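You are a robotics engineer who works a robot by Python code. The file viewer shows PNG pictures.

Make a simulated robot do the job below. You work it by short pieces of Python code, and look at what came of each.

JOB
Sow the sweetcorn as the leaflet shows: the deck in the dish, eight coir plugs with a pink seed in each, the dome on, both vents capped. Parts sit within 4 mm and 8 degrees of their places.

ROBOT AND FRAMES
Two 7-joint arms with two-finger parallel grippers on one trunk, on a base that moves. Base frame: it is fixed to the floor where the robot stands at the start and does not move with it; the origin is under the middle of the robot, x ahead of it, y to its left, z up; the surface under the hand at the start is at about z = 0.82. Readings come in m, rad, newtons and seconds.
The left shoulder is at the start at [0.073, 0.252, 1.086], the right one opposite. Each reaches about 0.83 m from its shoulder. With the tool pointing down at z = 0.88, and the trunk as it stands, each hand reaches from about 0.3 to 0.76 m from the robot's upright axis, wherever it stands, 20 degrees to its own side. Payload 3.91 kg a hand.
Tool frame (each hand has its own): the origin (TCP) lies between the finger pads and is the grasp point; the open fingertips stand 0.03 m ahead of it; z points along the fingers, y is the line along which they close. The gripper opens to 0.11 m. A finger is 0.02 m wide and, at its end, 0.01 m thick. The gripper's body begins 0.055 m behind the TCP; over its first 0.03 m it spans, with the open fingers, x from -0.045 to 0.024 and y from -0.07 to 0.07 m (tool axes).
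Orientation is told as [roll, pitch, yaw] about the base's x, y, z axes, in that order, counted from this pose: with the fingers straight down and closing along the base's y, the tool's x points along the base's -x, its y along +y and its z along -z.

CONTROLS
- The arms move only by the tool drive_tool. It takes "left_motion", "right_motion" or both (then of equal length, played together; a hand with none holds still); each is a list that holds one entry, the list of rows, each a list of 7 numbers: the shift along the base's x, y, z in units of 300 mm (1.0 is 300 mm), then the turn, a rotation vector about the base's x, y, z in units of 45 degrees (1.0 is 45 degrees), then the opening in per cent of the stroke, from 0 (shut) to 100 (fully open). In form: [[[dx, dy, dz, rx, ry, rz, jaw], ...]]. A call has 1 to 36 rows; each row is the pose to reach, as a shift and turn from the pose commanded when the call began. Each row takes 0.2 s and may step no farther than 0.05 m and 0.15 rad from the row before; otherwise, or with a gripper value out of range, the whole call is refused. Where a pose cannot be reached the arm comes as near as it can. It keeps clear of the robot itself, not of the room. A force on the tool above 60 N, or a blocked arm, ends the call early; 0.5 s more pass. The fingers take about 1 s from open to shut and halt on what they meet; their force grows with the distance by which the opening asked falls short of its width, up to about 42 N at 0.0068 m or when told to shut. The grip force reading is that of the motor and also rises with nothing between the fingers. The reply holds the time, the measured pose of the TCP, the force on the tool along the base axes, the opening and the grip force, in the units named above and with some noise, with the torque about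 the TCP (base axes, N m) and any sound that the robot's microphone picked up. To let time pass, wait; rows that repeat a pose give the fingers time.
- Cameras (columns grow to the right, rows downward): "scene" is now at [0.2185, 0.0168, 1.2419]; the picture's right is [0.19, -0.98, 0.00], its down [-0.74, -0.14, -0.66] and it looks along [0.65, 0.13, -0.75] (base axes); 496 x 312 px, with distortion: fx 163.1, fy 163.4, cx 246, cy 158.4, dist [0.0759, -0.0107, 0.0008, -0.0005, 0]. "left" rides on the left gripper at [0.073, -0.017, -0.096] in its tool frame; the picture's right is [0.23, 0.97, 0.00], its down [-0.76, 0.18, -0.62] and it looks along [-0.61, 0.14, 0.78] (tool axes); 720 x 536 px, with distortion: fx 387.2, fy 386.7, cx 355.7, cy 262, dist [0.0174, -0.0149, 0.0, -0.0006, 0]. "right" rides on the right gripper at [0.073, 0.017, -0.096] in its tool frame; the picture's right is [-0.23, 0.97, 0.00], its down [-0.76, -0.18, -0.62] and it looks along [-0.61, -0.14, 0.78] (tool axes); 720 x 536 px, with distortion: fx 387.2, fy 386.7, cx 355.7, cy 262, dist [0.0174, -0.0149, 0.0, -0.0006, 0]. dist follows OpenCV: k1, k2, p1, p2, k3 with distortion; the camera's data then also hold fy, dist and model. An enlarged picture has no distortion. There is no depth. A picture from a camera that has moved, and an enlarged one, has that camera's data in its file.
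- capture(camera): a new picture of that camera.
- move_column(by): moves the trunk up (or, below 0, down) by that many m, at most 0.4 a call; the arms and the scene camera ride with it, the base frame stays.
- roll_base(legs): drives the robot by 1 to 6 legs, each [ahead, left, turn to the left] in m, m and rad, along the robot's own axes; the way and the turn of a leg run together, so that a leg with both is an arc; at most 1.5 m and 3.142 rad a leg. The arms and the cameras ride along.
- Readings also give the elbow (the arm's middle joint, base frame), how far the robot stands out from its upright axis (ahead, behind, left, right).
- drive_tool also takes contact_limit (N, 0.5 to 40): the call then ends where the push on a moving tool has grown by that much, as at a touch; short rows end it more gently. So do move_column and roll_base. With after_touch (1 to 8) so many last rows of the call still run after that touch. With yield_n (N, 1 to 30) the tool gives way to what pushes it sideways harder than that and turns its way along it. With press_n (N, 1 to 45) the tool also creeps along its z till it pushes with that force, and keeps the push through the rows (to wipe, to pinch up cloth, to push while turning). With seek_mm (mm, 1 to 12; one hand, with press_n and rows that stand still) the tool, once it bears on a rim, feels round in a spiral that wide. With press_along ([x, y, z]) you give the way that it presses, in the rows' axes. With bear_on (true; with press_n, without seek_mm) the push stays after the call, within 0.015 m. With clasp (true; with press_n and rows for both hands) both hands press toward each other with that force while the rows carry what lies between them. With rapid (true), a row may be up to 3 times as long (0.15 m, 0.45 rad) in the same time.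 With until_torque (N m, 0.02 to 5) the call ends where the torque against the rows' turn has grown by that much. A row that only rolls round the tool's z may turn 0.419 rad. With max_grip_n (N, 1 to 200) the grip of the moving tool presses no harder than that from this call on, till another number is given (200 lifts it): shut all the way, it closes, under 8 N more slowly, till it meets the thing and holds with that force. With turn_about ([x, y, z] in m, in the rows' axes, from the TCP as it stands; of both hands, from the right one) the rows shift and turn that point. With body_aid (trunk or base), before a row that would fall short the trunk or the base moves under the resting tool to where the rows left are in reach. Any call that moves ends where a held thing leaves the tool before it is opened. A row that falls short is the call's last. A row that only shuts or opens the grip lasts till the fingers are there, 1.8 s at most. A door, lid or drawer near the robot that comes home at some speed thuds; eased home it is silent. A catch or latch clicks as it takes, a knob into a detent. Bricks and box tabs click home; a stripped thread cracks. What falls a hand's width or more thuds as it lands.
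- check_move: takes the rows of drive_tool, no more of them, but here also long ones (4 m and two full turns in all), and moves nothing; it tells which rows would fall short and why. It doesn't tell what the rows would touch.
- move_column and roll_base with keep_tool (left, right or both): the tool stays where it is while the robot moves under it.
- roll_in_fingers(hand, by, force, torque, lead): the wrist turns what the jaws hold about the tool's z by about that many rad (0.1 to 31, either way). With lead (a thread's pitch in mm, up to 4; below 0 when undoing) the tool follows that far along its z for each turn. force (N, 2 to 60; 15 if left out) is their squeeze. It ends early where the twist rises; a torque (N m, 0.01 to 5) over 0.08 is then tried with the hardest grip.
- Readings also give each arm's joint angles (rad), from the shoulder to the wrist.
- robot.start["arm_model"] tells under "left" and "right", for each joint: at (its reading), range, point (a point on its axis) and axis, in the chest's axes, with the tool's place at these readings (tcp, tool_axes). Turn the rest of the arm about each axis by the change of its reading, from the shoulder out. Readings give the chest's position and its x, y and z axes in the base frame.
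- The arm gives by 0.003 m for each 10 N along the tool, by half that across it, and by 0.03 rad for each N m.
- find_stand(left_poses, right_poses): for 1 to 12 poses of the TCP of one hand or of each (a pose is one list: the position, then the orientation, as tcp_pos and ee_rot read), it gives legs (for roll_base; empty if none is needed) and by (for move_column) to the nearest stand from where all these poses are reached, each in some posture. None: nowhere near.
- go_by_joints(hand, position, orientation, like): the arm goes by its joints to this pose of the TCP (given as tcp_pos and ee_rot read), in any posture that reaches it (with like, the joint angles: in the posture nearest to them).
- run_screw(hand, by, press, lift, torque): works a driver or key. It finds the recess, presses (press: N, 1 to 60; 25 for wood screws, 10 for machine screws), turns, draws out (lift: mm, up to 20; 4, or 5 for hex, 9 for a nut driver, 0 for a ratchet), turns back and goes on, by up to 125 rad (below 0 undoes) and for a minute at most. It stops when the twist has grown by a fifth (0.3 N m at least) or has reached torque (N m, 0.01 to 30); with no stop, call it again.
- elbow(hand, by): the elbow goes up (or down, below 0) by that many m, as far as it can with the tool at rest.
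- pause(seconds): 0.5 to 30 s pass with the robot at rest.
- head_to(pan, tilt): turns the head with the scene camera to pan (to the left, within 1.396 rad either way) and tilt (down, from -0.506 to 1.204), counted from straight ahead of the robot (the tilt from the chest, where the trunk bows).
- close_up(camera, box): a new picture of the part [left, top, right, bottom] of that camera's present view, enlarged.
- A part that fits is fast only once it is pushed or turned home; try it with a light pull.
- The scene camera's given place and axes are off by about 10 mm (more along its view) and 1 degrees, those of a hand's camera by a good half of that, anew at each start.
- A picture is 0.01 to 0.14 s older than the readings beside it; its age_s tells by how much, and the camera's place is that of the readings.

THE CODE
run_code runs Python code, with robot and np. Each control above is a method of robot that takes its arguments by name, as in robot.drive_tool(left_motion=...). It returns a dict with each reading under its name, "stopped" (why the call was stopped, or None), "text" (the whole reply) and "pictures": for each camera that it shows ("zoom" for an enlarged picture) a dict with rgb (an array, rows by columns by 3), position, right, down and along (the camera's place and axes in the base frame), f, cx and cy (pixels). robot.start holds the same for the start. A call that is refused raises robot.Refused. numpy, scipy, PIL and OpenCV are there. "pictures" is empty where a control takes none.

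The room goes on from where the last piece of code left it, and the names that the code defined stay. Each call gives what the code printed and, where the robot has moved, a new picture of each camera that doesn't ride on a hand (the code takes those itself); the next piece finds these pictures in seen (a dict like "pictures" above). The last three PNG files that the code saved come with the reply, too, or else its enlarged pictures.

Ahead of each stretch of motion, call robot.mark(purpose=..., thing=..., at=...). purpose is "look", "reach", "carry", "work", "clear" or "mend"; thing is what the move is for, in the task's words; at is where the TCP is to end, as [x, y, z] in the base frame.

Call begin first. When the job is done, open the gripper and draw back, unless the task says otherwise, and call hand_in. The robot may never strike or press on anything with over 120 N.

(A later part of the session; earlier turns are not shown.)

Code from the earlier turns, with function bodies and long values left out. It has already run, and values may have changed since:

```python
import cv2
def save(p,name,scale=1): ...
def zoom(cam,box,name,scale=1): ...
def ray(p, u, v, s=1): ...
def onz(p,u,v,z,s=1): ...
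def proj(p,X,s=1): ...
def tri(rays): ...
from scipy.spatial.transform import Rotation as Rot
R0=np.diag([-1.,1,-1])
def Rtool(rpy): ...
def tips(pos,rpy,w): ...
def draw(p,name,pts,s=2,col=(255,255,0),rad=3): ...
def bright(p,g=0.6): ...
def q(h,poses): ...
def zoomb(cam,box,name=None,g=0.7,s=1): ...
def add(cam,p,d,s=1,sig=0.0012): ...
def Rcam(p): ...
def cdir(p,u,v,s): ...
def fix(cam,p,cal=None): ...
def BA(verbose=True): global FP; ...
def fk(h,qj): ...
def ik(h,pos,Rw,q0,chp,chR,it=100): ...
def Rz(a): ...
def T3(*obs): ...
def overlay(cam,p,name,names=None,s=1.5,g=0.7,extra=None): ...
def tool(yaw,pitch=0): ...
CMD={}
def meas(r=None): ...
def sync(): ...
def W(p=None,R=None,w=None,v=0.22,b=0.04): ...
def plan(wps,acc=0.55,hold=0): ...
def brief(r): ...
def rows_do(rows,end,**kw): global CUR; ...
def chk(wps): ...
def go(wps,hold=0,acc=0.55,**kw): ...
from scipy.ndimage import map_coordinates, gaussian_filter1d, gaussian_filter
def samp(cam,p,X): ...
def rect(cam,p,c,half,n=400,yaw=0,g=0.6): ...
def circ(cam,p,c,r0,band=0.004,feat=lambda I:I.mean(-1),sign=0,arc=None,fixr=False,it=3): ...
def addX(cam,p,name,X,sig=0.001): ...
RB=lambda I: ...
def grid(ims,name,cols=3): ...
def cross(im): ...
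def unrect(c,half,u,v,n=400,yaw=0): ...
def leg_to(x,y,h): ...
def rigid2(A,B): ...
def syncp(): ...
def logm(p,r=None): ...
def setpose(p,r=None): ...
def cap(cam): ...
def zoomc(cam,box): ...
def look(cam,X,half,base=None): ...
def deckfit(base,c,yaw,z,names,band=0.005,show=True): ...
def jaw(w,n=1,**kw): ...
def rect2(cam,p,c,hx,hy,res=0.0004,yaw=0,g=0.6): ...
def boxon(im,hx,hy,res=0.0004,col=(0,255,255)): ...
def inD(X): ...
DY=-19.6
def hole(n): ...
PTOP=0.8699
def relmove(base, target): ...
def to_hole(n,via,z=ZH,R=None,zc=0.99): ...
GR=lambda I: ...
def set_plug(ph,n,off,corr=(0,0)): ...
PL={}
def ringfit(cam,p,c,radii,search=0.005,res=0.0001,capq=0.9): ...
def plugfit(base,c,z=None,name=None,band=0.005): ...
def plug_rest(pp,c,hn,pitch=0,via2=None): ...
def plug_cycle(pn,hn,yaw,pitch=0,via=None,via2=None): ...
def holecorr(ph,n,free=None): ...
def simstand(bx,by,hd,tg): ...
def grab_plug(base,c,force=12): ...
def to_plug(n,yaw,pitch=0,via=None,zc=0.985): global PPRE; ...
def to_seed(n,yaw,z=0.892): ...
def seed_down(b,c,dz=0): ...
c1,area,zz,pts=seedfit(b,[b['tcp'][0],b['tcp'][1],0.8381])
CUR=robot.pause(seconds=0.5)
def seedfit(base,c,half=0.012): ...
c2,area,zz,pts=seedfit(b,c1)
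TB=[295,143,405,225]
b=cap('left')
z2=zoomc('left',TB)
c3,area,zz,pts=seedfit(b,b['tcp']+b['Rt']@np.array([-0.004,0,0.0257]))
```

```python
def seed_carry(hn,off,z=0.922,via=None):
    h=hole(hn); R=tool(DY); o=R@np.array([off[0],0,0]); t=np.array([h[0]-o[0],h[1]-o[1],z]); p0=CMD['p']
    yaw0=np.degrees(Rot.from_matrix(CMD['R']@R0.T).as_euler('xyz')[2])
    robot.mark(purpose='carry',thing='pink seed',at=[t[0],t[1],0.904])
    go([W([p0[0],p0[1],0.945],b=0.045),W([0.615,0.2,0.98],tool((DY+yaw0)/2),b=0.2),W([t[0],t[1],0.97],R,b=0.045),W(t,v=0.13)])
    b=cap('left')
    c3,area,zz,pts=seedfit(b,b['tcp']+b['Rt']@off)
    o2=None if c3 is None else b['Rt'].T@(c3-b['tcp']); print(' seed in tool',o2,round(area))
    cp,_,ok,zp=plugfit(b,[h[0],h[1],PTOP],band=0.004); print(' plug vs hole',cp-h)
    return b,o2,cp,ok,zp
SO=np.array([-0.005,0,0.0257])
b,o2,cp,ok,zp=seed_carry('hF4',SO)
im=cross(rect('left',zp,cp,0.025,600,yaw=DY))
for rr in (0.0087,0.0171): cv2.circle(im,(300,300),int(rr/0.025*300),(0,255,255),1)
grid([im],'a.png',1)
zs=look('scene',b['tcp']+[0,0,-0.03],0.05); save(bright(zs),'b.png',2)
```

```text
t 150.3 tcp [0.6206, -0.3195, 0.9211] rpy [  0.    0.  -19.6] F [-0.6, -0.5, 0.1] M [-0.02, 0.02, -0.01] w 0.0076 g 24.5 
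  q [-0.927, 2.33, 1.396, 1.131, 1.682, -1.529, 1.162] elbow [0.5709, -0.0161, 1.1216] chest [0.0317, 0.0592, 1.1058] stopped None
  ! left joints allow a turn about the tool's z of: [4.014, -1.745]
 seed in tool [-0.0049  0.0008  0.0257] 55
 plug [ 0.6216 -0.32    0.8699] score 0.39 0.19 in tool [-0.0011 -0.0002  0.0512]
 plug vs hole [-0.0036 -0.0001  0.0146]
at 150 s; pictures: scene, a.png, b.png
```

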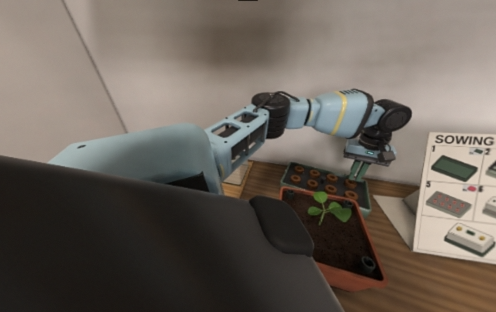

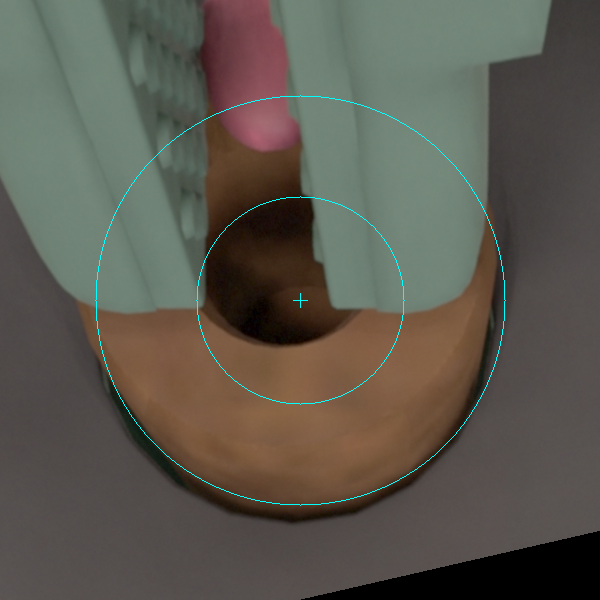

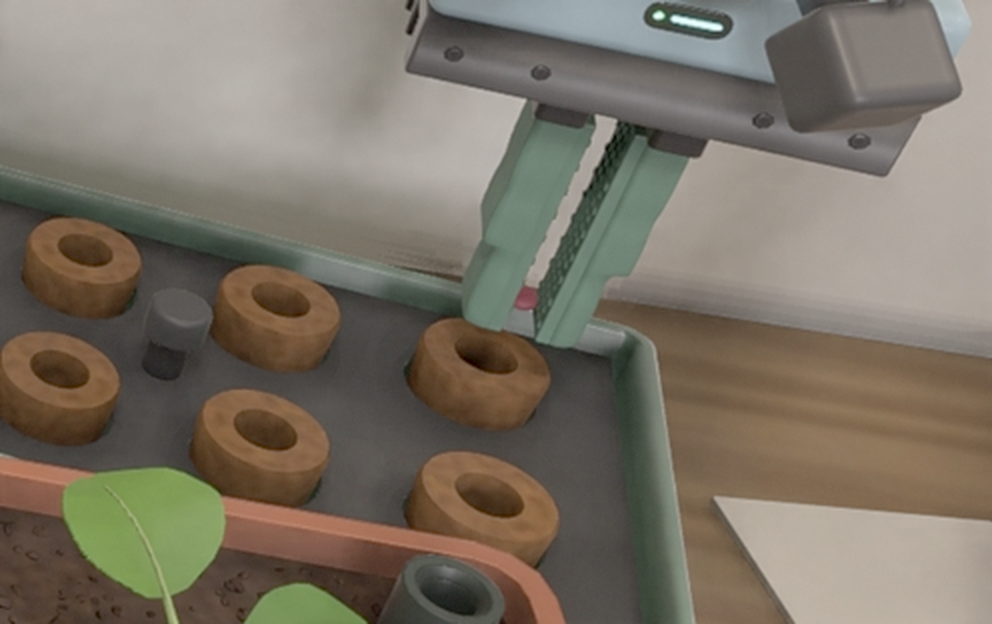

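```python
def holefit(b,c,band=0.004):
    c=np.array([c[0],c[1],PTOP]); zz=look('left',c,0.028,b)
    cc,rad,ql=circ('left',zz,c,0.0086,band=band,feat=lambda I:np.log(I.mean(-1)+10),sign=1,it=4,arc=(180+DY-48,180+DY+48),fixr=True)
    return cc,ql,zz
def showhole(zz,cc,name='a.png',extra=None):
    im=cross(rect('left',zz,cc,0.025,600,yaw=DY))
    for rr in (0.0087,0.0171): cv2.circle(im,(300,300),int(rr/0.025*300),(0,255,255),1)
    if name: grid([im],name,1)
    return im
cc,ql,zz=holefit(b,hole('hF4')); print(cc-hole('hF4'),ql); showhole(zz,cc)
sf=fix('scene',zs); tc=[b['tcp']+b['Rt']@np.array([0.0095,s*0.0044,0.03]) for s in (1,-1)]
pp_=proj(sf,tc,2); print(pp_); dpx=(np.array([[502,330],[537,342]])-pp_).mean(0); print(dpx)
sw=b['tcp']+b['Rt']@o2; lf=fix('left',b); dl=sw-lf['position']
X,e=tri([ray(sf,525-dpx[0],299-dpx[1],2),(lf['position'],dl/np.linalg.norm(dl))]); print(b['Rt'].T@(X-b['tcp']),e)
for m in ['hF3','hF2','hN3']:
    u,v=proj(lf,[*PL[m][:2],PTOP])[0]
    if 20<u<700 and 20<v<300: c_,_,ok_,_=plugfit(b,[*hole(m)[:2],PTOP],band=0.003); print(m,c_-hole(m))
```

```text
[ 0.0015 -0.0002  0.0146] 0.9444444444444444
[[502.3228 324.8561]
 [536.0355 333.5478]]
[0.3209 6.7981]
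[-0.0041  0.0001  0.0254] [0.0008050905155072213, 0.0008050905155070158]
 plug [ 0.6468 -0.2658  0.8699] score 0.98 0.28 in tool [-0.0066  0.0594  0.0512]
hF3 [ 0.0021 -0.0005  0.0146]
 plug [ 0.6656 -0.2098  0.8699] score 0.99 0.22 in tool [-0.0056  0.1185  0.0512]
hF2 [0.0015 0.0009 0.0146]
 plug [ 0.5858 -0.2427  0.8699] score 0.89 0.26 in tool [0.0586 0.0606 0.0512]
hN3 [0.0014 0.0011 0.0146]
at 150 s; pictures: a.png
```

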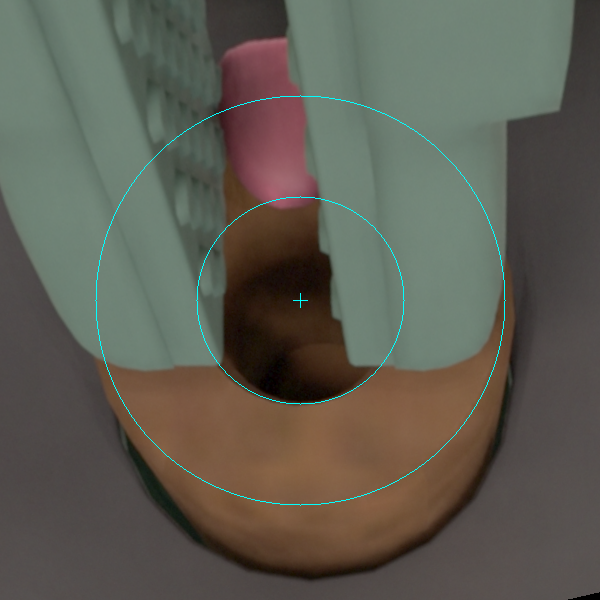

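```python
ZS=0.9038
def seed_drop(b,cc,ox):
    o=b['Rt']@np.array([ox,0,0]); tgt=np.array([cc[0]-o[0],cc[1]-o[1],ZS]); t=relmove(b,tgt); t[2]=0.5*(t[2]+ZS+0.0008)
    go([W([t[0],t[1],t[2]+0.01],v=0.06,b=0.006),W(t,v=0.04)])
    b1=cap('left'); c3,area,zz,pts=seedfit(b1,b1['tcp']+b1['Rt']@np.array([ox,0,0.026])); print(' seed in tool',b1['Rt'].T@(c3-b1['tcp']))
    z1=look('left',[cc[0],cc[1],PTOP],0.024,b1)
    robot.mark(purpose='clear',thing='pink seed',at=[t[0],t[1],0.95])
    jaw(0.022)
    b2=cap('left'); z2=look('left',[cc[0],cc[1],PTOP],0.024,b2)
    c2,_,ok,_=plugfit(b2,[cc[0],cc[1],PTOP],band=0.003)
    grid([bright(z1,0.6)['rgb'],bright(z2,0.5)['rgb']],'b.png',2)
    return b2
b2=seed_drop(b,cc,-0.0046)
```

```text
t 151.4 tcp [0.6222, -0.3189, 0.9036] rpy [  0.    0.  -19.6] F [-0.6, 1.4, -0.2] M [-0.01, 0.0, 0.01] w 0.0076 g 24.8 
  q [-0.948, 2.334, 1.349, 1.124, 1.698, -1.473, 1.154] elbow [0.5693, -0.0151, 1.1181] chest [0.0312, 0.0594, 1.1107] stopped None
  ! left joints allow a turn about the tool's z of: [4.014, -1.745]
 seed in tool [-0.005   0.0009  0.026 ]
t 151.9 tcp [0.6223, -0.3192, 0.9034] rpy [  0.    0.  -19.6] F [0.0, 0.3, 0.2] M [0.02, 0.03, 0.0] w 0.0214 g 0.0 
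  q [-0.948, 2.334, 1.349, 1.124, 1.698, -1.473, 1.154] elbow [0.5691, -0.0169, 1.1198] chest [0.0314, 0.0594, 1.1106] stopped None
  ! left joints allow a turn about the tool's z of: [4.014, -1.745]
 plug [ 0.6261 -0.3211  0.8699] score 0.7 0.24 in tool [-0.0042 -0.0005  0.0335]
at 152 s; pictures: scene, b.png
```

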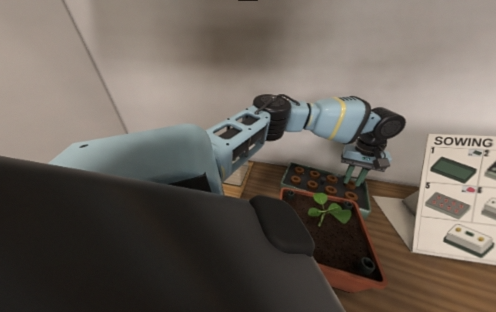

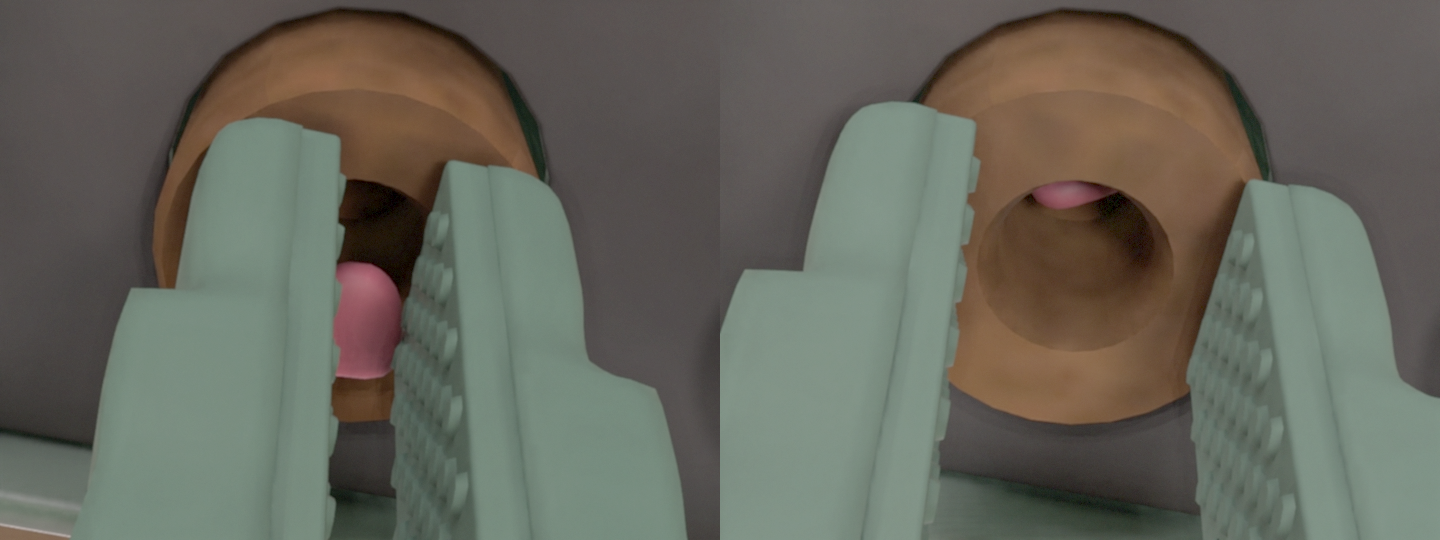

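```python
SOFF=0.0260
def seed_pick(n,yaw,lead,close=0.0):
    b,c,area,zz=to_seed(n,yaw)
    assert c is not None and 55<area<110
    c=c-b['Rt']@np.array([lead,0,0])*[1,1,0]
    tgt=np.array([c[0],c[1],c[2]+SOFF]); t=relmove(b,tgt); t[2]=0.5*(t[2]+tgt[2]+0.0008)
    go([W([t[0],t[1],t[2]+0.012],v=0.08,b=0.008),W(t,v=0.05)])
    b=cap('left'); c1,area,z1,pts=seedfit(b,b['tcp']+b['Rt']@np.array([lead,0,SOFF])); off=b['Rt'].T@(c1-b['tcp']); print(' seed',round(area),'in tool',off)
    save(bright(z1),'a.png')
    assert abs(off[0]-lead)<0.003 and abs(off[1])<0.0012
    jaw(close,max_grip_n=6)
    b=cap('left'); c2,area,z2,pts=seedfit(b,b['tcp']+b['Rt']@np.array([0,0,SOFF]),0.014); off=b['Rt'].T@(c2-b['tcp']); print(' held',off,round(area))
    grid([bright(z1)['rgb'],bright(z2)['rgb']],'a.png',2)
    return off
off=seed_pick('sA2',81,0.0035)
```

```text
t 157.3 tcp [0.4901, 0.4967, 0.8905] rpy [ 0.2  0.4 80.8] F [0.2, -0.5, 0.0] M [-0.02, -0.02, 0.05] w 0.0214 g 0.0 
  q [-0.81, 0.03, 1.693, 1.895, 1.377, -1.773, 1.354] elbow [0.1908, 0.4499, 1.0265] chest [0.0323, 0.0592, 1.114] stopped None
  ! left joints allow a turn about the tool's z of: [4.363, -1.571]
 seed [0.4911 0.4974 0.8381] area 84 in tool [-0.0012 -0.001   0.0524]
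t 158.3 tcp [0.4896, 0.5009, 0.8646] rpy [ 0.2  0.3 80.8] F [0.3, -0.5, -1.1] M [-0.04, 0.01, 0.04] w 0.0214 g 0.1 
  q [-0.777, 0.026, 1.642, 1.869, 1.328, -1.731, 1.33] elbow [0.1903, 0.4496, 1.014] chest [0.0322, 0.0592, 1.1138] stopped None
  ! left joints allow a turn about the tool's z of: [4.363, -1.745]
 seed 80 in tool [ 0.0029 -0.0005  0.026 ]
t 159.5 tcp [0.4896, 0.501, 0.8647] rpy [ 0.2  0.3 80.8] F [-0.1, -0.2, 0.6] M [0.0, 0.0, 0.01] w 0.0082 g 4.8 
  q [-0.777, 0.026, 1.642, 1.869, 1.328, -1.73, 1.33] elbow [0.1903, 0.4496, 1.014] chest [0.0323, 0.0593, 1.1138] stopped None
  ! left joints allow a turn about the tool's z of: [4.363, -1.745]
 held [ 0.0032 -0.      0.026 ] 72
at 160 s; pictures: scene, a.png
```

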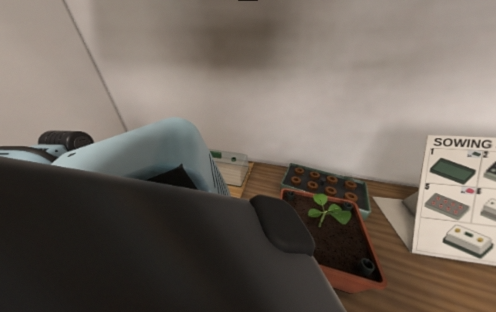

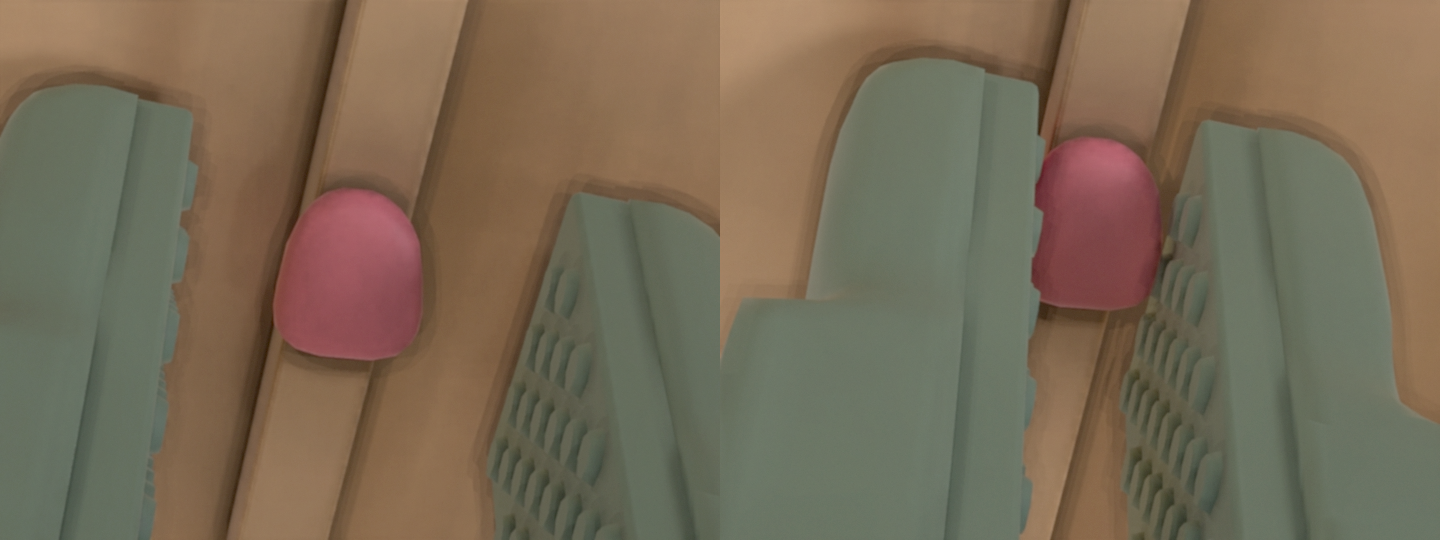

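```python
def seed_carry(hn,off,z=0.924):
    h=hole(hn); R=tool(DY); o=R@np.array([off[0],0,0]); t=np.array([h[0]-o[0],h[1]-o[1],z]); p0=CMD['p']
    yaw0=np.degrees(Rot.from_matrix(CMD['R']@R0.T).as_euler('xyz')[2])
    robot.mark(purpose='carry',thing='pink seed',at=[t[0],t[1],0.904])
    go([W([p0[0],p0[1],0.945],b=0.045),W([0.615,0.2,0.98],tool((DY+yaw0)/2),b=0.2),W([t[0],t[1],0.97],R,b=0.045),W(t,v=0.13)])
    b=cap('left')
    c3,area,zz,pts=seedfit(b,b['tcp']+b['Rt']@np.array([off[0],0,off[2]]))
    o2=None if c3 is None else b['Rt'].T@(c3-b['tcp']); print(' seed in tool',o2,round(area))
    cc,ql,zp=holefit(b,h); print(' hole vs deck',cc-h,ql)
    im=showhole(zp,cc,None); grid([im,bright(b)['rgb'][:,60:660].repeat(1,0)[np.clip(np.arange(600),0,535)]],'c.png',2)
    return b,o2,cc,ql
def seed_place(hn,off):
    b,o2,cc,ql=seed_carry(hn,off)
    assert o2 is not None and np.linalg.norm(o2-off)<0.002 and ql>0.7 and np.linalg.norm((cc-hole(hn))[:2])<0.0035
    return seed_drop(b,cc,o2[0])
b2=seed_place('hF3',off)
```

```text
t 164.5 tcp [0.6471, -0.2673, 0.9227] rpy [  0.1   0.3 -19.6] F [-0.8, 0.1, 1.0] M [0.01, -0.01, 0.03] w 0.0082 g 5.4 
  q [-0.895, 2.178, 1.333, 1.257, 1.693, -1.504, 1.129] elbow [0.5877, 0.0348, 1.1313] chest [0.0322, 0.0594, 1.1141] stopped None
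  ! left joints allow a turn about the tool's z of: [4.014, -1.92]
 seed in tool [ 0.0033 -0.0001  0.026 ] 74
 hole vs deck [0.0006 0.     0.0146] 0.9
t 165.4 tcp [0.6488, -0.2667, 0.9039] rpy [  0.1   0.3 -19.6] F [-0.6, -0.1, 0.5] M [0.02, -0.01, 0.01] w 0.0082 g 5.1 
  q [-0.88, 2.182, 1.253, 1.258, 1.723, -1.443, 1.124] elbow [0.5886, 0.0358, 1.1325] chest [0.031, 0.0595, 1.1119] stopped None
  ! left joints allow a turn about the tool's z of: [4.014, -1.92]
 seed in tool [ 0.0033 -0.0001  0.026 ]
t 166.0 tcp [0.6489, -0.2666, 0.9039] rpy [  0.1   0.2 -19.6] F [0.6, 0.2, -0.4] M [-0.01, -0.01, -0.01] w 0.0223 g 0.1 
  q [-0.88, 2.182, 1.255, 1.258, 1.723, -1.442, 1.124] elbow [0.5886, 0.0358, 1.1325] chest [0.031, 0.0595, 1.1119] stopped None
  ! left joints allow a turn about the tool's z of: [4.014, -1.92]
 plug [ 0.6455 -0.266   0.8699] score 0.69 0.26 in tool [ 0.0033 -0.0006  0.034 ]
at 166 s; pictures: scene, c.png, b.png
```

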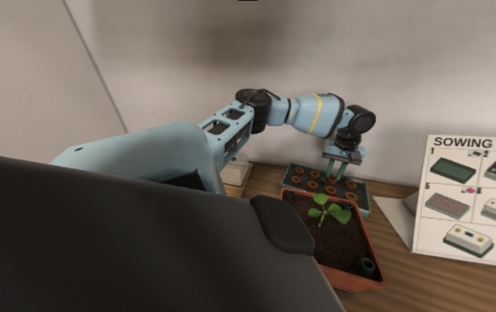

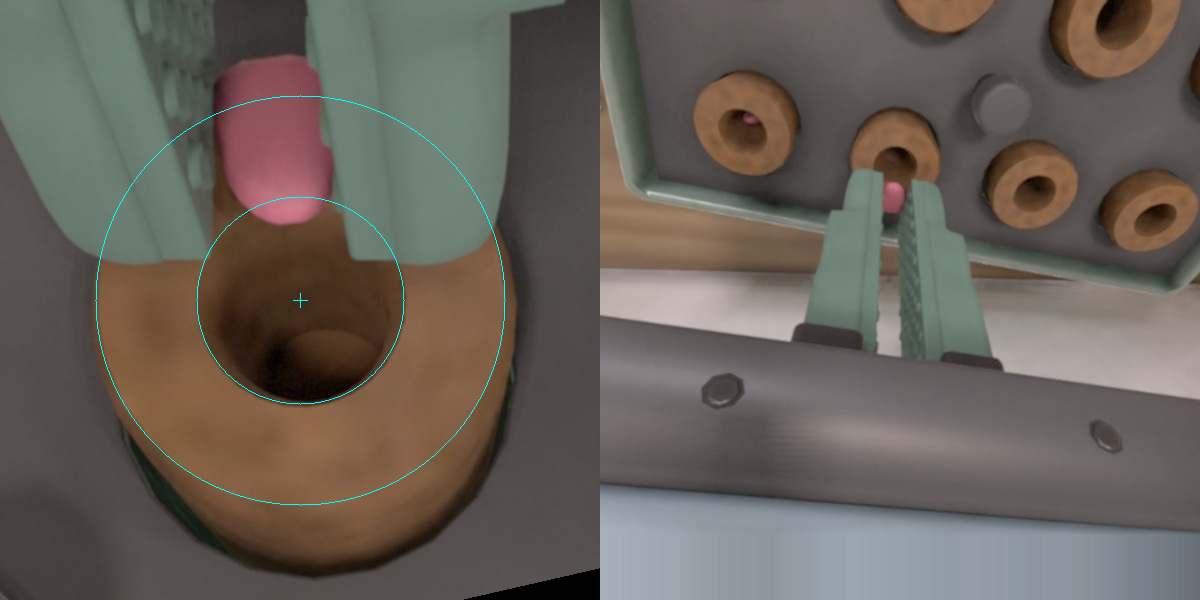

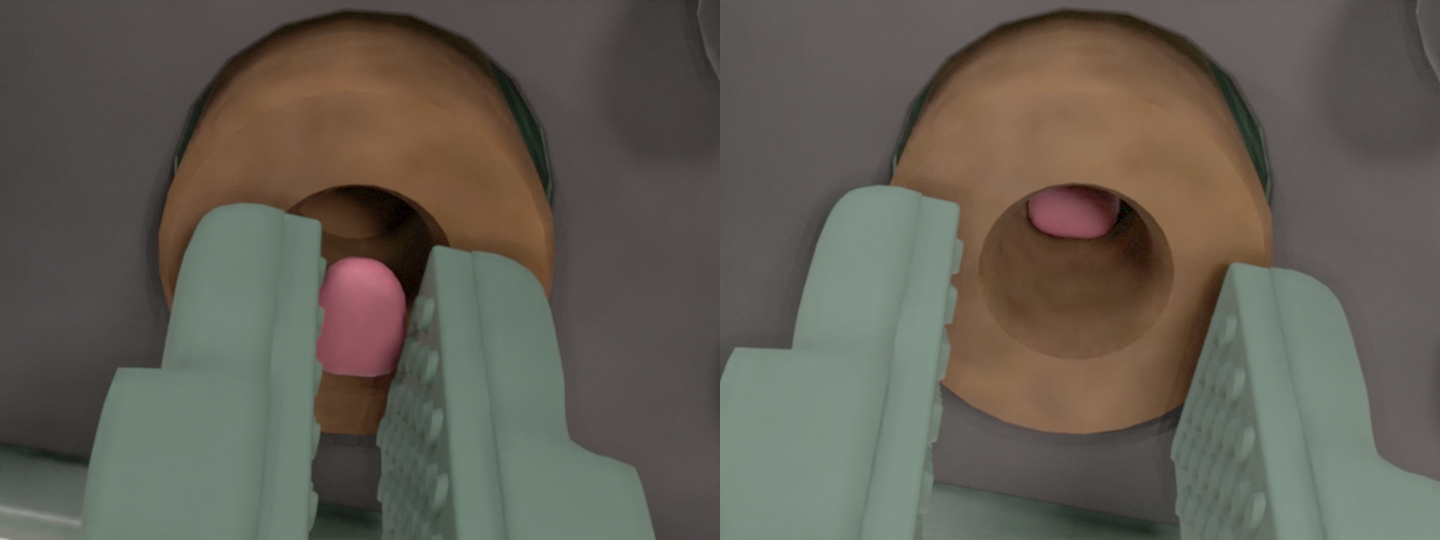

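```python
off=seed_pick('sB3',81,0.003)
assert abs(off[0])<0.0065 and 0.0072<CUR['left_width']<0.0095
b2=seed_place('hF2',off)
```

```text
t 171.1 tcp [0.4306, 0.4124, 0.8899] rpy [-0.1  0.2 81.1] F [0.2, -1.0, 0.3] M [-0.02, -0.02, 0.01] w 0.0223 g 0.1 
  q [-0.812, -0.171, 1.674, 2.288, 1.436, -1.77, 1.56] elbow [0.1265, 0.4271, 1.0215] chest [0.0312, 0.059, 1.1074] stopped None
  ! left joints allow a turn about the tool's z of: [4.538, -1.396]
 seed [0.4319 0.4139 0.8381] area 85 in tool [-0.0018 -0.001   0.0518]
t 172.0 tcp [0.433, 0.4175, 0.864] rpy [-0.1  0.3 81.1] F [0.7, -0.3, 0.0] M [0.01, 0.02, -0.02] w 0.0223 g 0.1 
  q [-0.777, -0.175, 1.613, 2.262, 1.363, -1.735, 1.531] elbow [0.1269, 0.4233, 1.0112] chest [0.0313, 0.059, 1.1073] stopped None
  ! left joints allow a turn about the tool's z of: [4.538, -1.571]
 seed 81 in tool [0.003  0.0005 0.026 ]
t 173.4 tcp [0.4329, 0.4174, 0.8641] rpy [-0.1  0.2 81.1] F [-0.5, 0.1, 0.5] M [0.0, 0.02, 0.01] w 0.0074 g 25.8 
  q [-0.777, -0.176, 1.613, 2.262, 1.363, -1.735, 1.531] elbow [0.1269, 0.4233, 1.0112] chest [0.0312, 0.059, 1.1073] stopped None
  ! left joints allow a turn about the tool's z of: [4.538, -1.571]
 held [0.0033 0.0003 0.026 ] 71
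t 178.0 tcp [0.6672, -0.2109, 0.923] rpy [ -0.1   0.3 -19.7] F [-0.7, -0.1, 1.2] M [-0.02, -0.02, -0.02] w 0.0074 g 26.0 
  q [-0.876, 2.005, 1.365, 1.405, 1.655, -1.538, 1.108] elbow [0.6045, 0.0881, 1.1218] chest [0.0311, 0.059, 1.1073] stopped None
  ! left joints allow a turn about the tool's z of: [4.014, -1.92]
 seed in tool [0.0033 0.0002 0.026 ] 72
 hole vs deck [0.0011 0.0022 0.0146] 0.8444444444444444
t 179.0 tcp [0.668, -0.2121, 0.9035] rpy [ -0.1   0.3 -19.7] F [0.3, -0.3, -0.2] M [0.03, -0.02, -0.02] w 0.0074 g 26.0 
  q [-0.883, 2.007, 1.307, 1.401, 1.663, -1.477, 1.105] elbow [0.6021, 0.0878, 1.1184] chest [0.0323, 0.0597, 1.1105] stopped None
  ! left joints allow a turn about the tool's z of: [4.014, -1.92]
 seed in tool [0.0034 0.0002 0.026 ]
t 179.5 tcp [0.668, -0.212, 0.9034] rpy [ -0.1   0.3 -19.7] F [-1.0, 0.7, 0.0] M [0.0, -0.02, -0.01] w 0.0215 g 0.1 
  q [-0.883, 2.007, 1.307, 1.401, 1.663, -1.477, 1.105] elbow [0.6021, 0.0878, 1.1184] chest [0.0323, 0.0597, 1.1105] stopped None
  ! left joints allow a turn about the tool's z of: [4.014, -1.92]
 plug [ 0.6643 -0.2101  0.8699] score 0.77 0.23 in tool [0.004  0.0005 0.0335]
at 180 s; pictures: scene, a.png, c.png, b.png
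```

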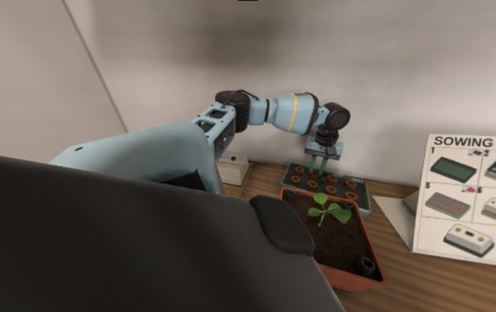

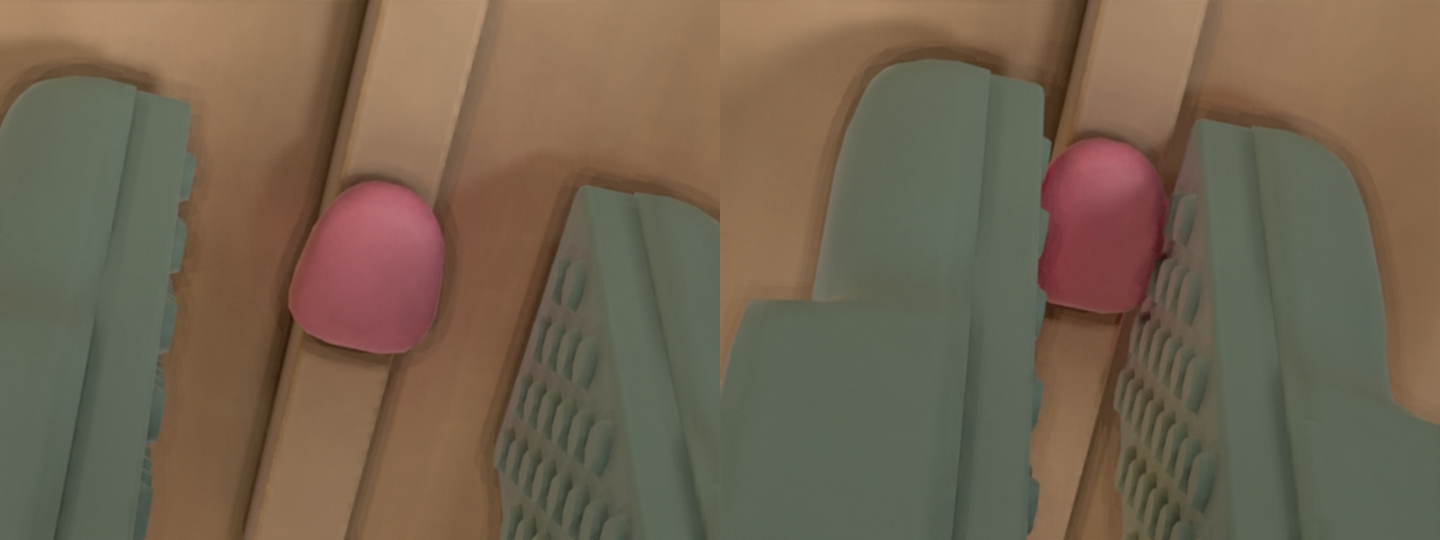

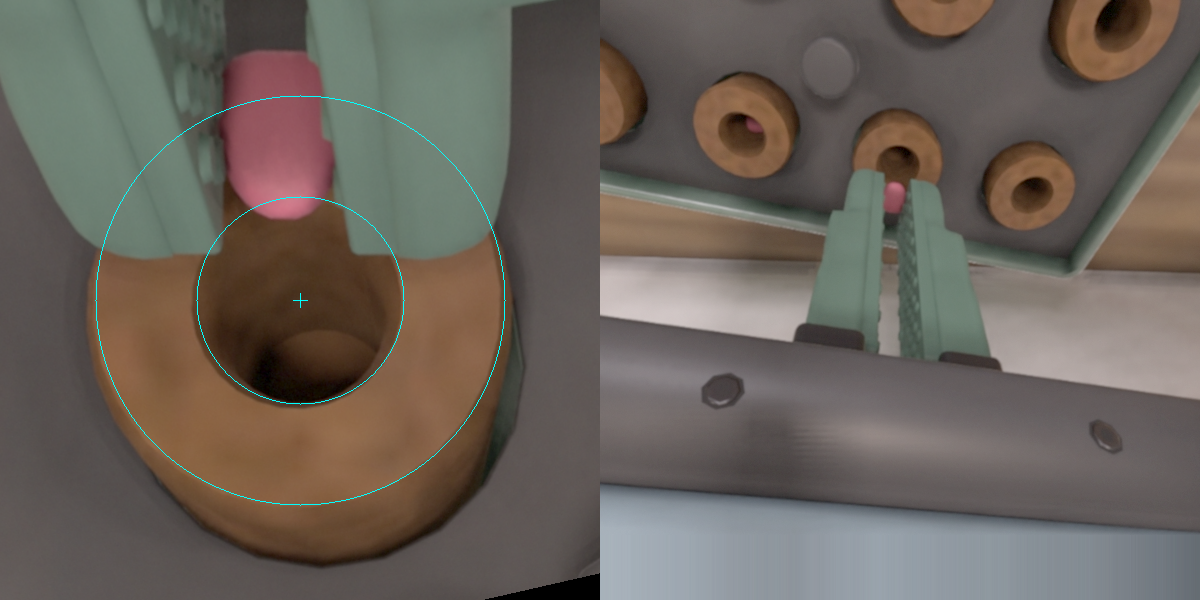

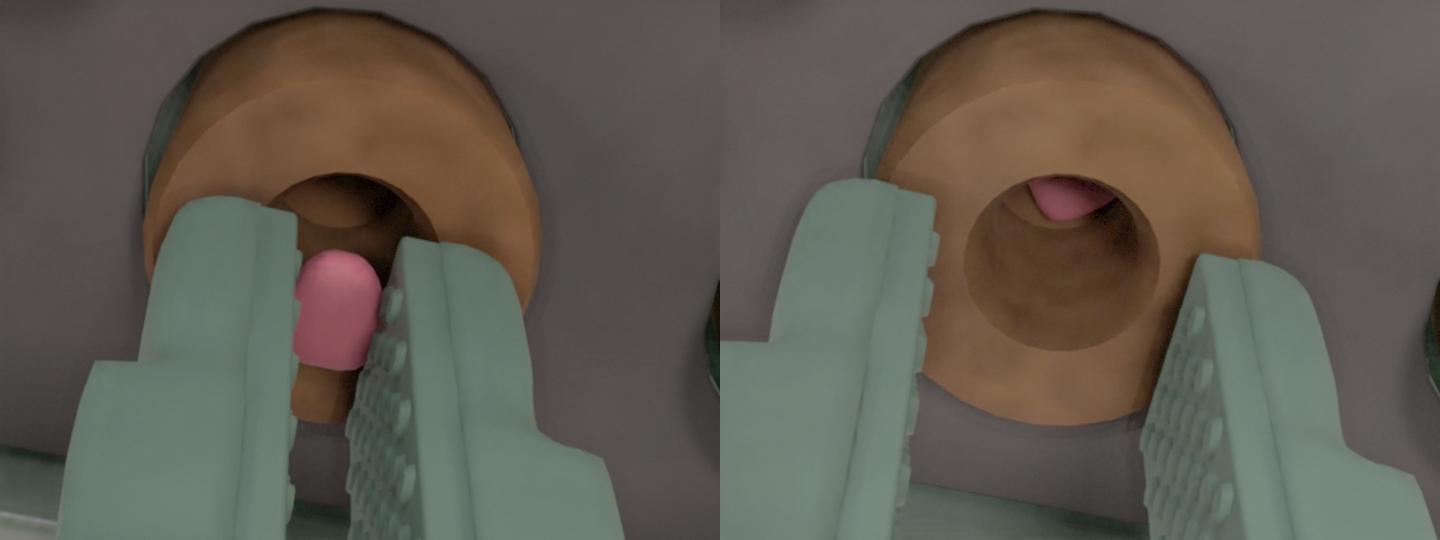

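```python
off=seed_pick('sB2',81,0.0)
assert abs(off[0])<0.0065 and 0.0070<CUR['left_width']<0.0095
b2=seed_place('hF1',off)
```

```text
t 184.2 tcp [0.437, 0.4597, 0.8907] rpy [-0.1 -0.1 81. ] F [0.4, -0.6, -0.4] M [-0.01, -0.02, 0.0] w 0.0215 g 0.0 
  q [-0.831, -0.141, 1.682, 2.128, 1.426, -1.752, 1.424] elbow [0.1351, 0.436, 1.0294] chest [0.032, 0.0595, 1.1096] stopped None
  ! left joints allow a turn about the tool's z of: [4.363, -1.571]
 seed [0.4373 0.4614 0.8381] area 86 in tool [-0.0017  0.      0.0526]
t 185.1 tcp [0.4383, 0.4619, 0.8636] rpy [-0.1 -0.1 80.9] F [-0.2, 0.1, -0.3] M [-0.02, -0.01, -0.02] w 0.0215 g 0.0 
  q [-0.789, -0.15, 1.635, 2.11, 1.36, -1.723, 1.4] elbow [0.1334, 0.4293, 1.0133] chest [0.0308, 0.0589, 1.1083] stopped None
  ! left joints allow a turn about the tool's z of: [4.363, -1.571]
 seed 83 in tool [ 0.0009 -0.0004  0.026 ]
t 186.3 tcp [0.4393, 0.4608, 0.8651] rpy [-0.1 -0.2 80.9] F [0.1, -0.2, -0.5] M [-0.02, -0.01, -0.01] w 0.0084 g 5.0 
  q [-0.789, -0.15, 1.634, 2.114, 1.36, -1.723, 1.403] elbow [0.1334, 0.4293, 1.0133] chest [0.0308, 0.0588, 1.1083] stopped None
  ! left joints allow a turn about the tool's z of: [4.363, -1.571]
 held [0.0003 0.0003 0.026 ] 72
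t 190.7 tcp [0.6819, -0.1574, 0.9223] rpy [ -0.1   0.2 -19.5] F [0.8, 0.6, 1.0] M [-0.01, -0.01, -0.01] w 0.0084 g 4.9 
  q [-0.859, 1.848, 1.358, 1.517, 1.628, -1.548, 1.072] elbow [0.6046, 0.1393, 1.1151] chest [0.0302, 0.0606, 1.1116] stopped None
  ! left joints allow a turn about the tool's z of: [4.014, -1.92]
 seed in tool [0.0003 0.0004 0.026 ] 74
 hole vs deck [-0.0007 -0.0001  0.0146] 0.8777777777777778
t 191.7 tcp [0.6844, -0.1556, 0.9039] rpy [  0.    0.2 -19.4] F [-0.2, 0.4, 0.9] M [0.0, -0.02, -0.01] w 0.0084 g 5.1 
  q [-0.883, 1.843, 1.335, 1.518, 1.625, -1.499, 1.068] elbow [0.6052, 0.1413, 1.1158] chest [0.0303, 0.0605, 1.1116] stopped None
  ! left joints allow a turn about the tool's z of: [4.014, -1.92]
 seed in tool [0.0003 0.0004 0.026 ]
t 192.3 tcp [0.6845, -0.1555, 0.9038] rpy [  0.    0.2 -19.4] F [0.6, -0.1, 0.5] M [0.01, 0.0, 0.03] w 0.0223 g 0.0 
  q [-0.883, 1.843, 1.335, 1.518, 1.625, -1.499, 1.068] elbow [0.6052, 0.1413, 1.1158] chest [0.0303, 0.0605, 1.1116] stopped None
  ! left joints allow a turn about the tool's z of: [4.014, -1.92]
 plug [ 0.6842 -0.1559  0.8699] score 0.71 0.26 in tool [ 0.0001 -0.0005  0.0339]
at 192 s; pictures: scene, a.png, c.png, b.png
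```

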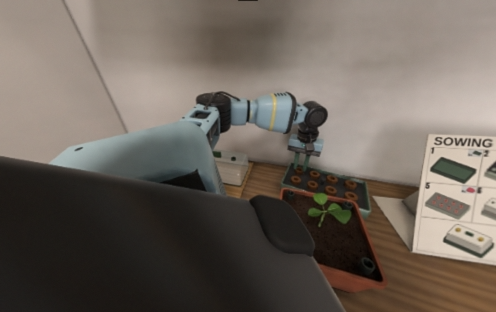

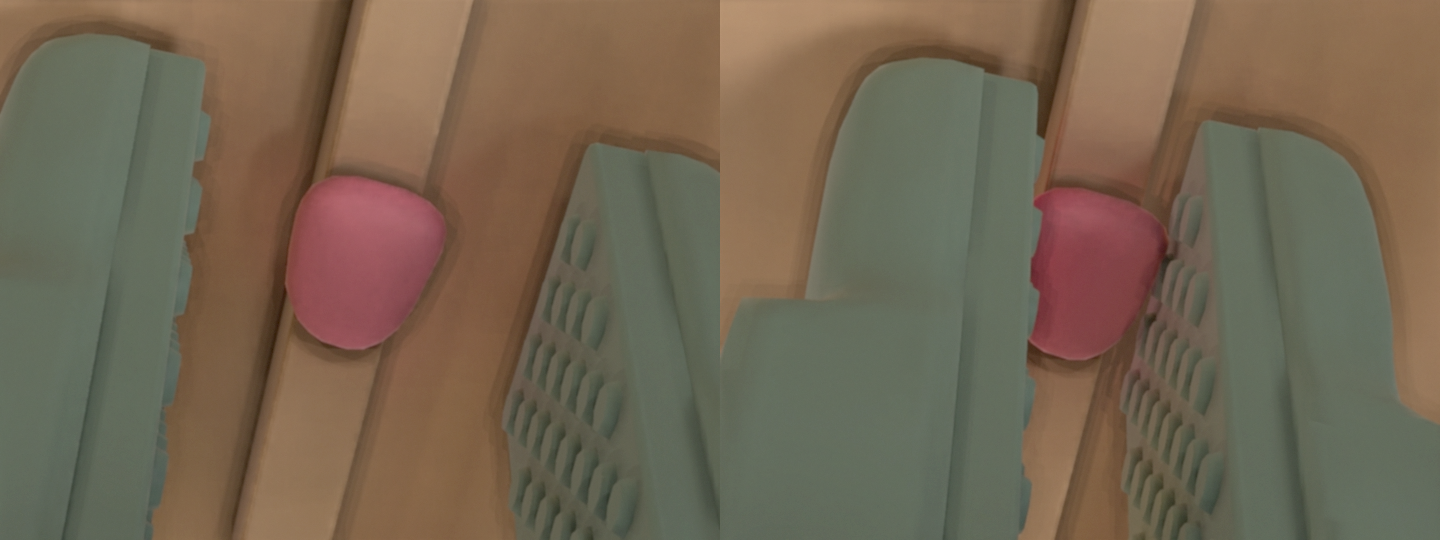

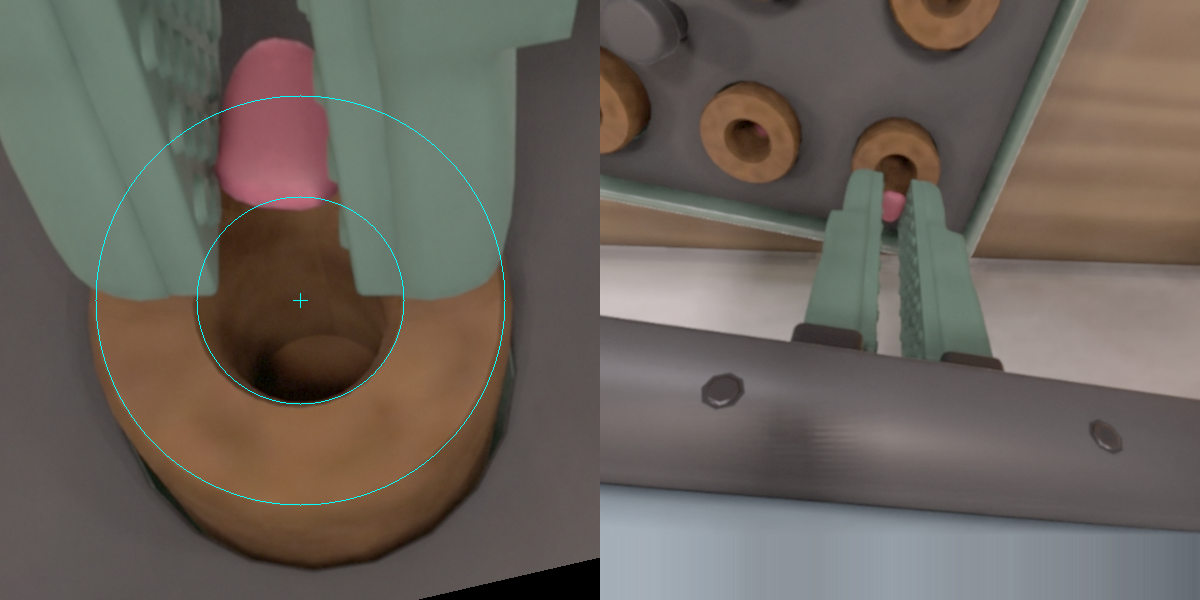

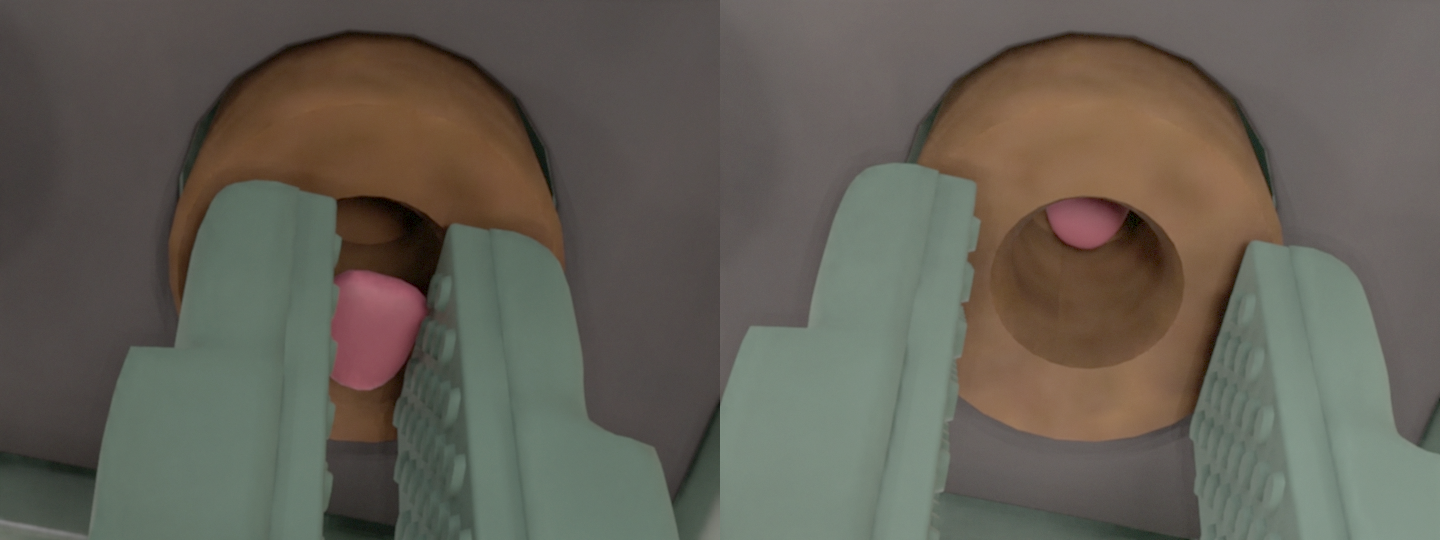

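```python
off=seed_pick('sA1',81,0.0)
assert abs(off[0])<0.0065 and 0.0070<CUR['left_width']<0.0095
b2=seed_place('hN4',off)
```

```text
t 197.0 tcp [0.494, 0.5416, 0.8916] rpy [ 0.1  0.2 81.2] F [-0.3, 0.0, 0.4] M [0.02, 0.01, 0.0] w 0.0223 g 0.2 
  q [-0.874, 0.068, 1.674, 1.717, 1.419, -1.712, 1.236] elbow [0.202, 0.4578, 1.0423] chest [0.0313, 0.0587, 1.1075] stopped None
  ! left joints allow a turn about the tool's z of: [4.189, -1.745]
 seed [0.4959 0.5442 0.8381] area 87 in tool [-0.003  -0.0016  0.0535]
t 198.0 tcp [0.4972, 0.5432, 0.8627] rpy [ 0.2  0.2 81.2] F [-0.1, -0.2, -0.1] M [-0.01, 0.0, -0.03] w 0.0223 g 0.1 
  q [-0.838, 0.072, 1.627, 1.696, 1.375, -1.67, 1.22] elbow [0.2052, 0.4564, 1.0287] chest [0.0313, 0.0587, 1.1075] stopped None
  ! left joints allow a turn about the tool's z of: [4.189, -1.92]
 seed 84 in tool [-0.0004  0.0005  0.026 ]
t 199.4 tcp [0.4974, 0.542, 0.8641] rpy [ 0.2  0.2 81.2] F [-0.3, -0.5, 0.3] M [0.04, 0.01, 0.04] w 0.0079 g 24.3 
  q [-0.84, 0.073, 1.627, 1.693, 1.377, -1.67, 1.218] elbow [0.2035, 0.4558, 1.0327] chest [0.0313, 0.0588, 1.1075] stopped None
  ! left joints allow a turn about the tool's z of: [4.189, -1.92]
 held [0.0005 0.0006 0.026 ] 70
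t 204.8 tcp [0.5653, -0.2986, 0.9233] rpy [  0.4   0.2 -19.7] F [-0.4, 1.2, -0.3] M [0.0, 0.02, -0.01] w 0.0079 g 24.9 
  q [-0.887, 2.262, 1.356, 1.415, 1.689, -1.508, 1.368] elbow [0.5783, 0.0087, 1.1298] chest [0.0302, 0.0597, 1.1092] stopped None
  ! left joints allow a turn about the tool's z of: [4.363, -1.571]
 seed in tool [0.0006 0.0005 0.026 ] 70
 hole vs deck [0.001  0.0019 0.0146] 0.9777777777777777
t 205.9 tcp [0.5666, -0.2981, 0.9034] rpy [  0.3   0.2 -19.7] F [0.5, 0.4, 0.1] M [0.01, 0.03, -0.01] w 0.0079 g 24.6 
  q [-0.902, 2.26, 1.307, 1.417, 1.691, -1.449, 1.365] elbow [0.5794, 0.0072, 1.1291] chest [0.0318, 0.059, 1.112] stopped None
  ! left joints allow a turn about the tool's z of: [4.363, -1.571]
 seed in tool [0.0006 0.0005 0.026 ]
t 206.4 tcp [0.5666, -0.2981, 0.9035] rpy [  0.3   0.2 -19.7] F [0.3, 0.5, -0.2] M [0.0, 0.02, 0.0] w 0.0216 g 0.1 
  q [-0.902, 2.26, 1.307, 1.417, 1.691, -1.449, 1.365] elbow [0.5794, 0.0072, 1.1291] chest [0.0318, 0.0591, 1.1119] stopped None
  ! left joints allow a turn about the tool's z of: [4.363, -1.571]
 plug [ 0.5647 -0.2983  0.8699] score 0.63 0.19 in tool [ 0.0016 -0.001   0.0336]
at 206 s; pictures: scene, a.png, c.png, b.png
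```

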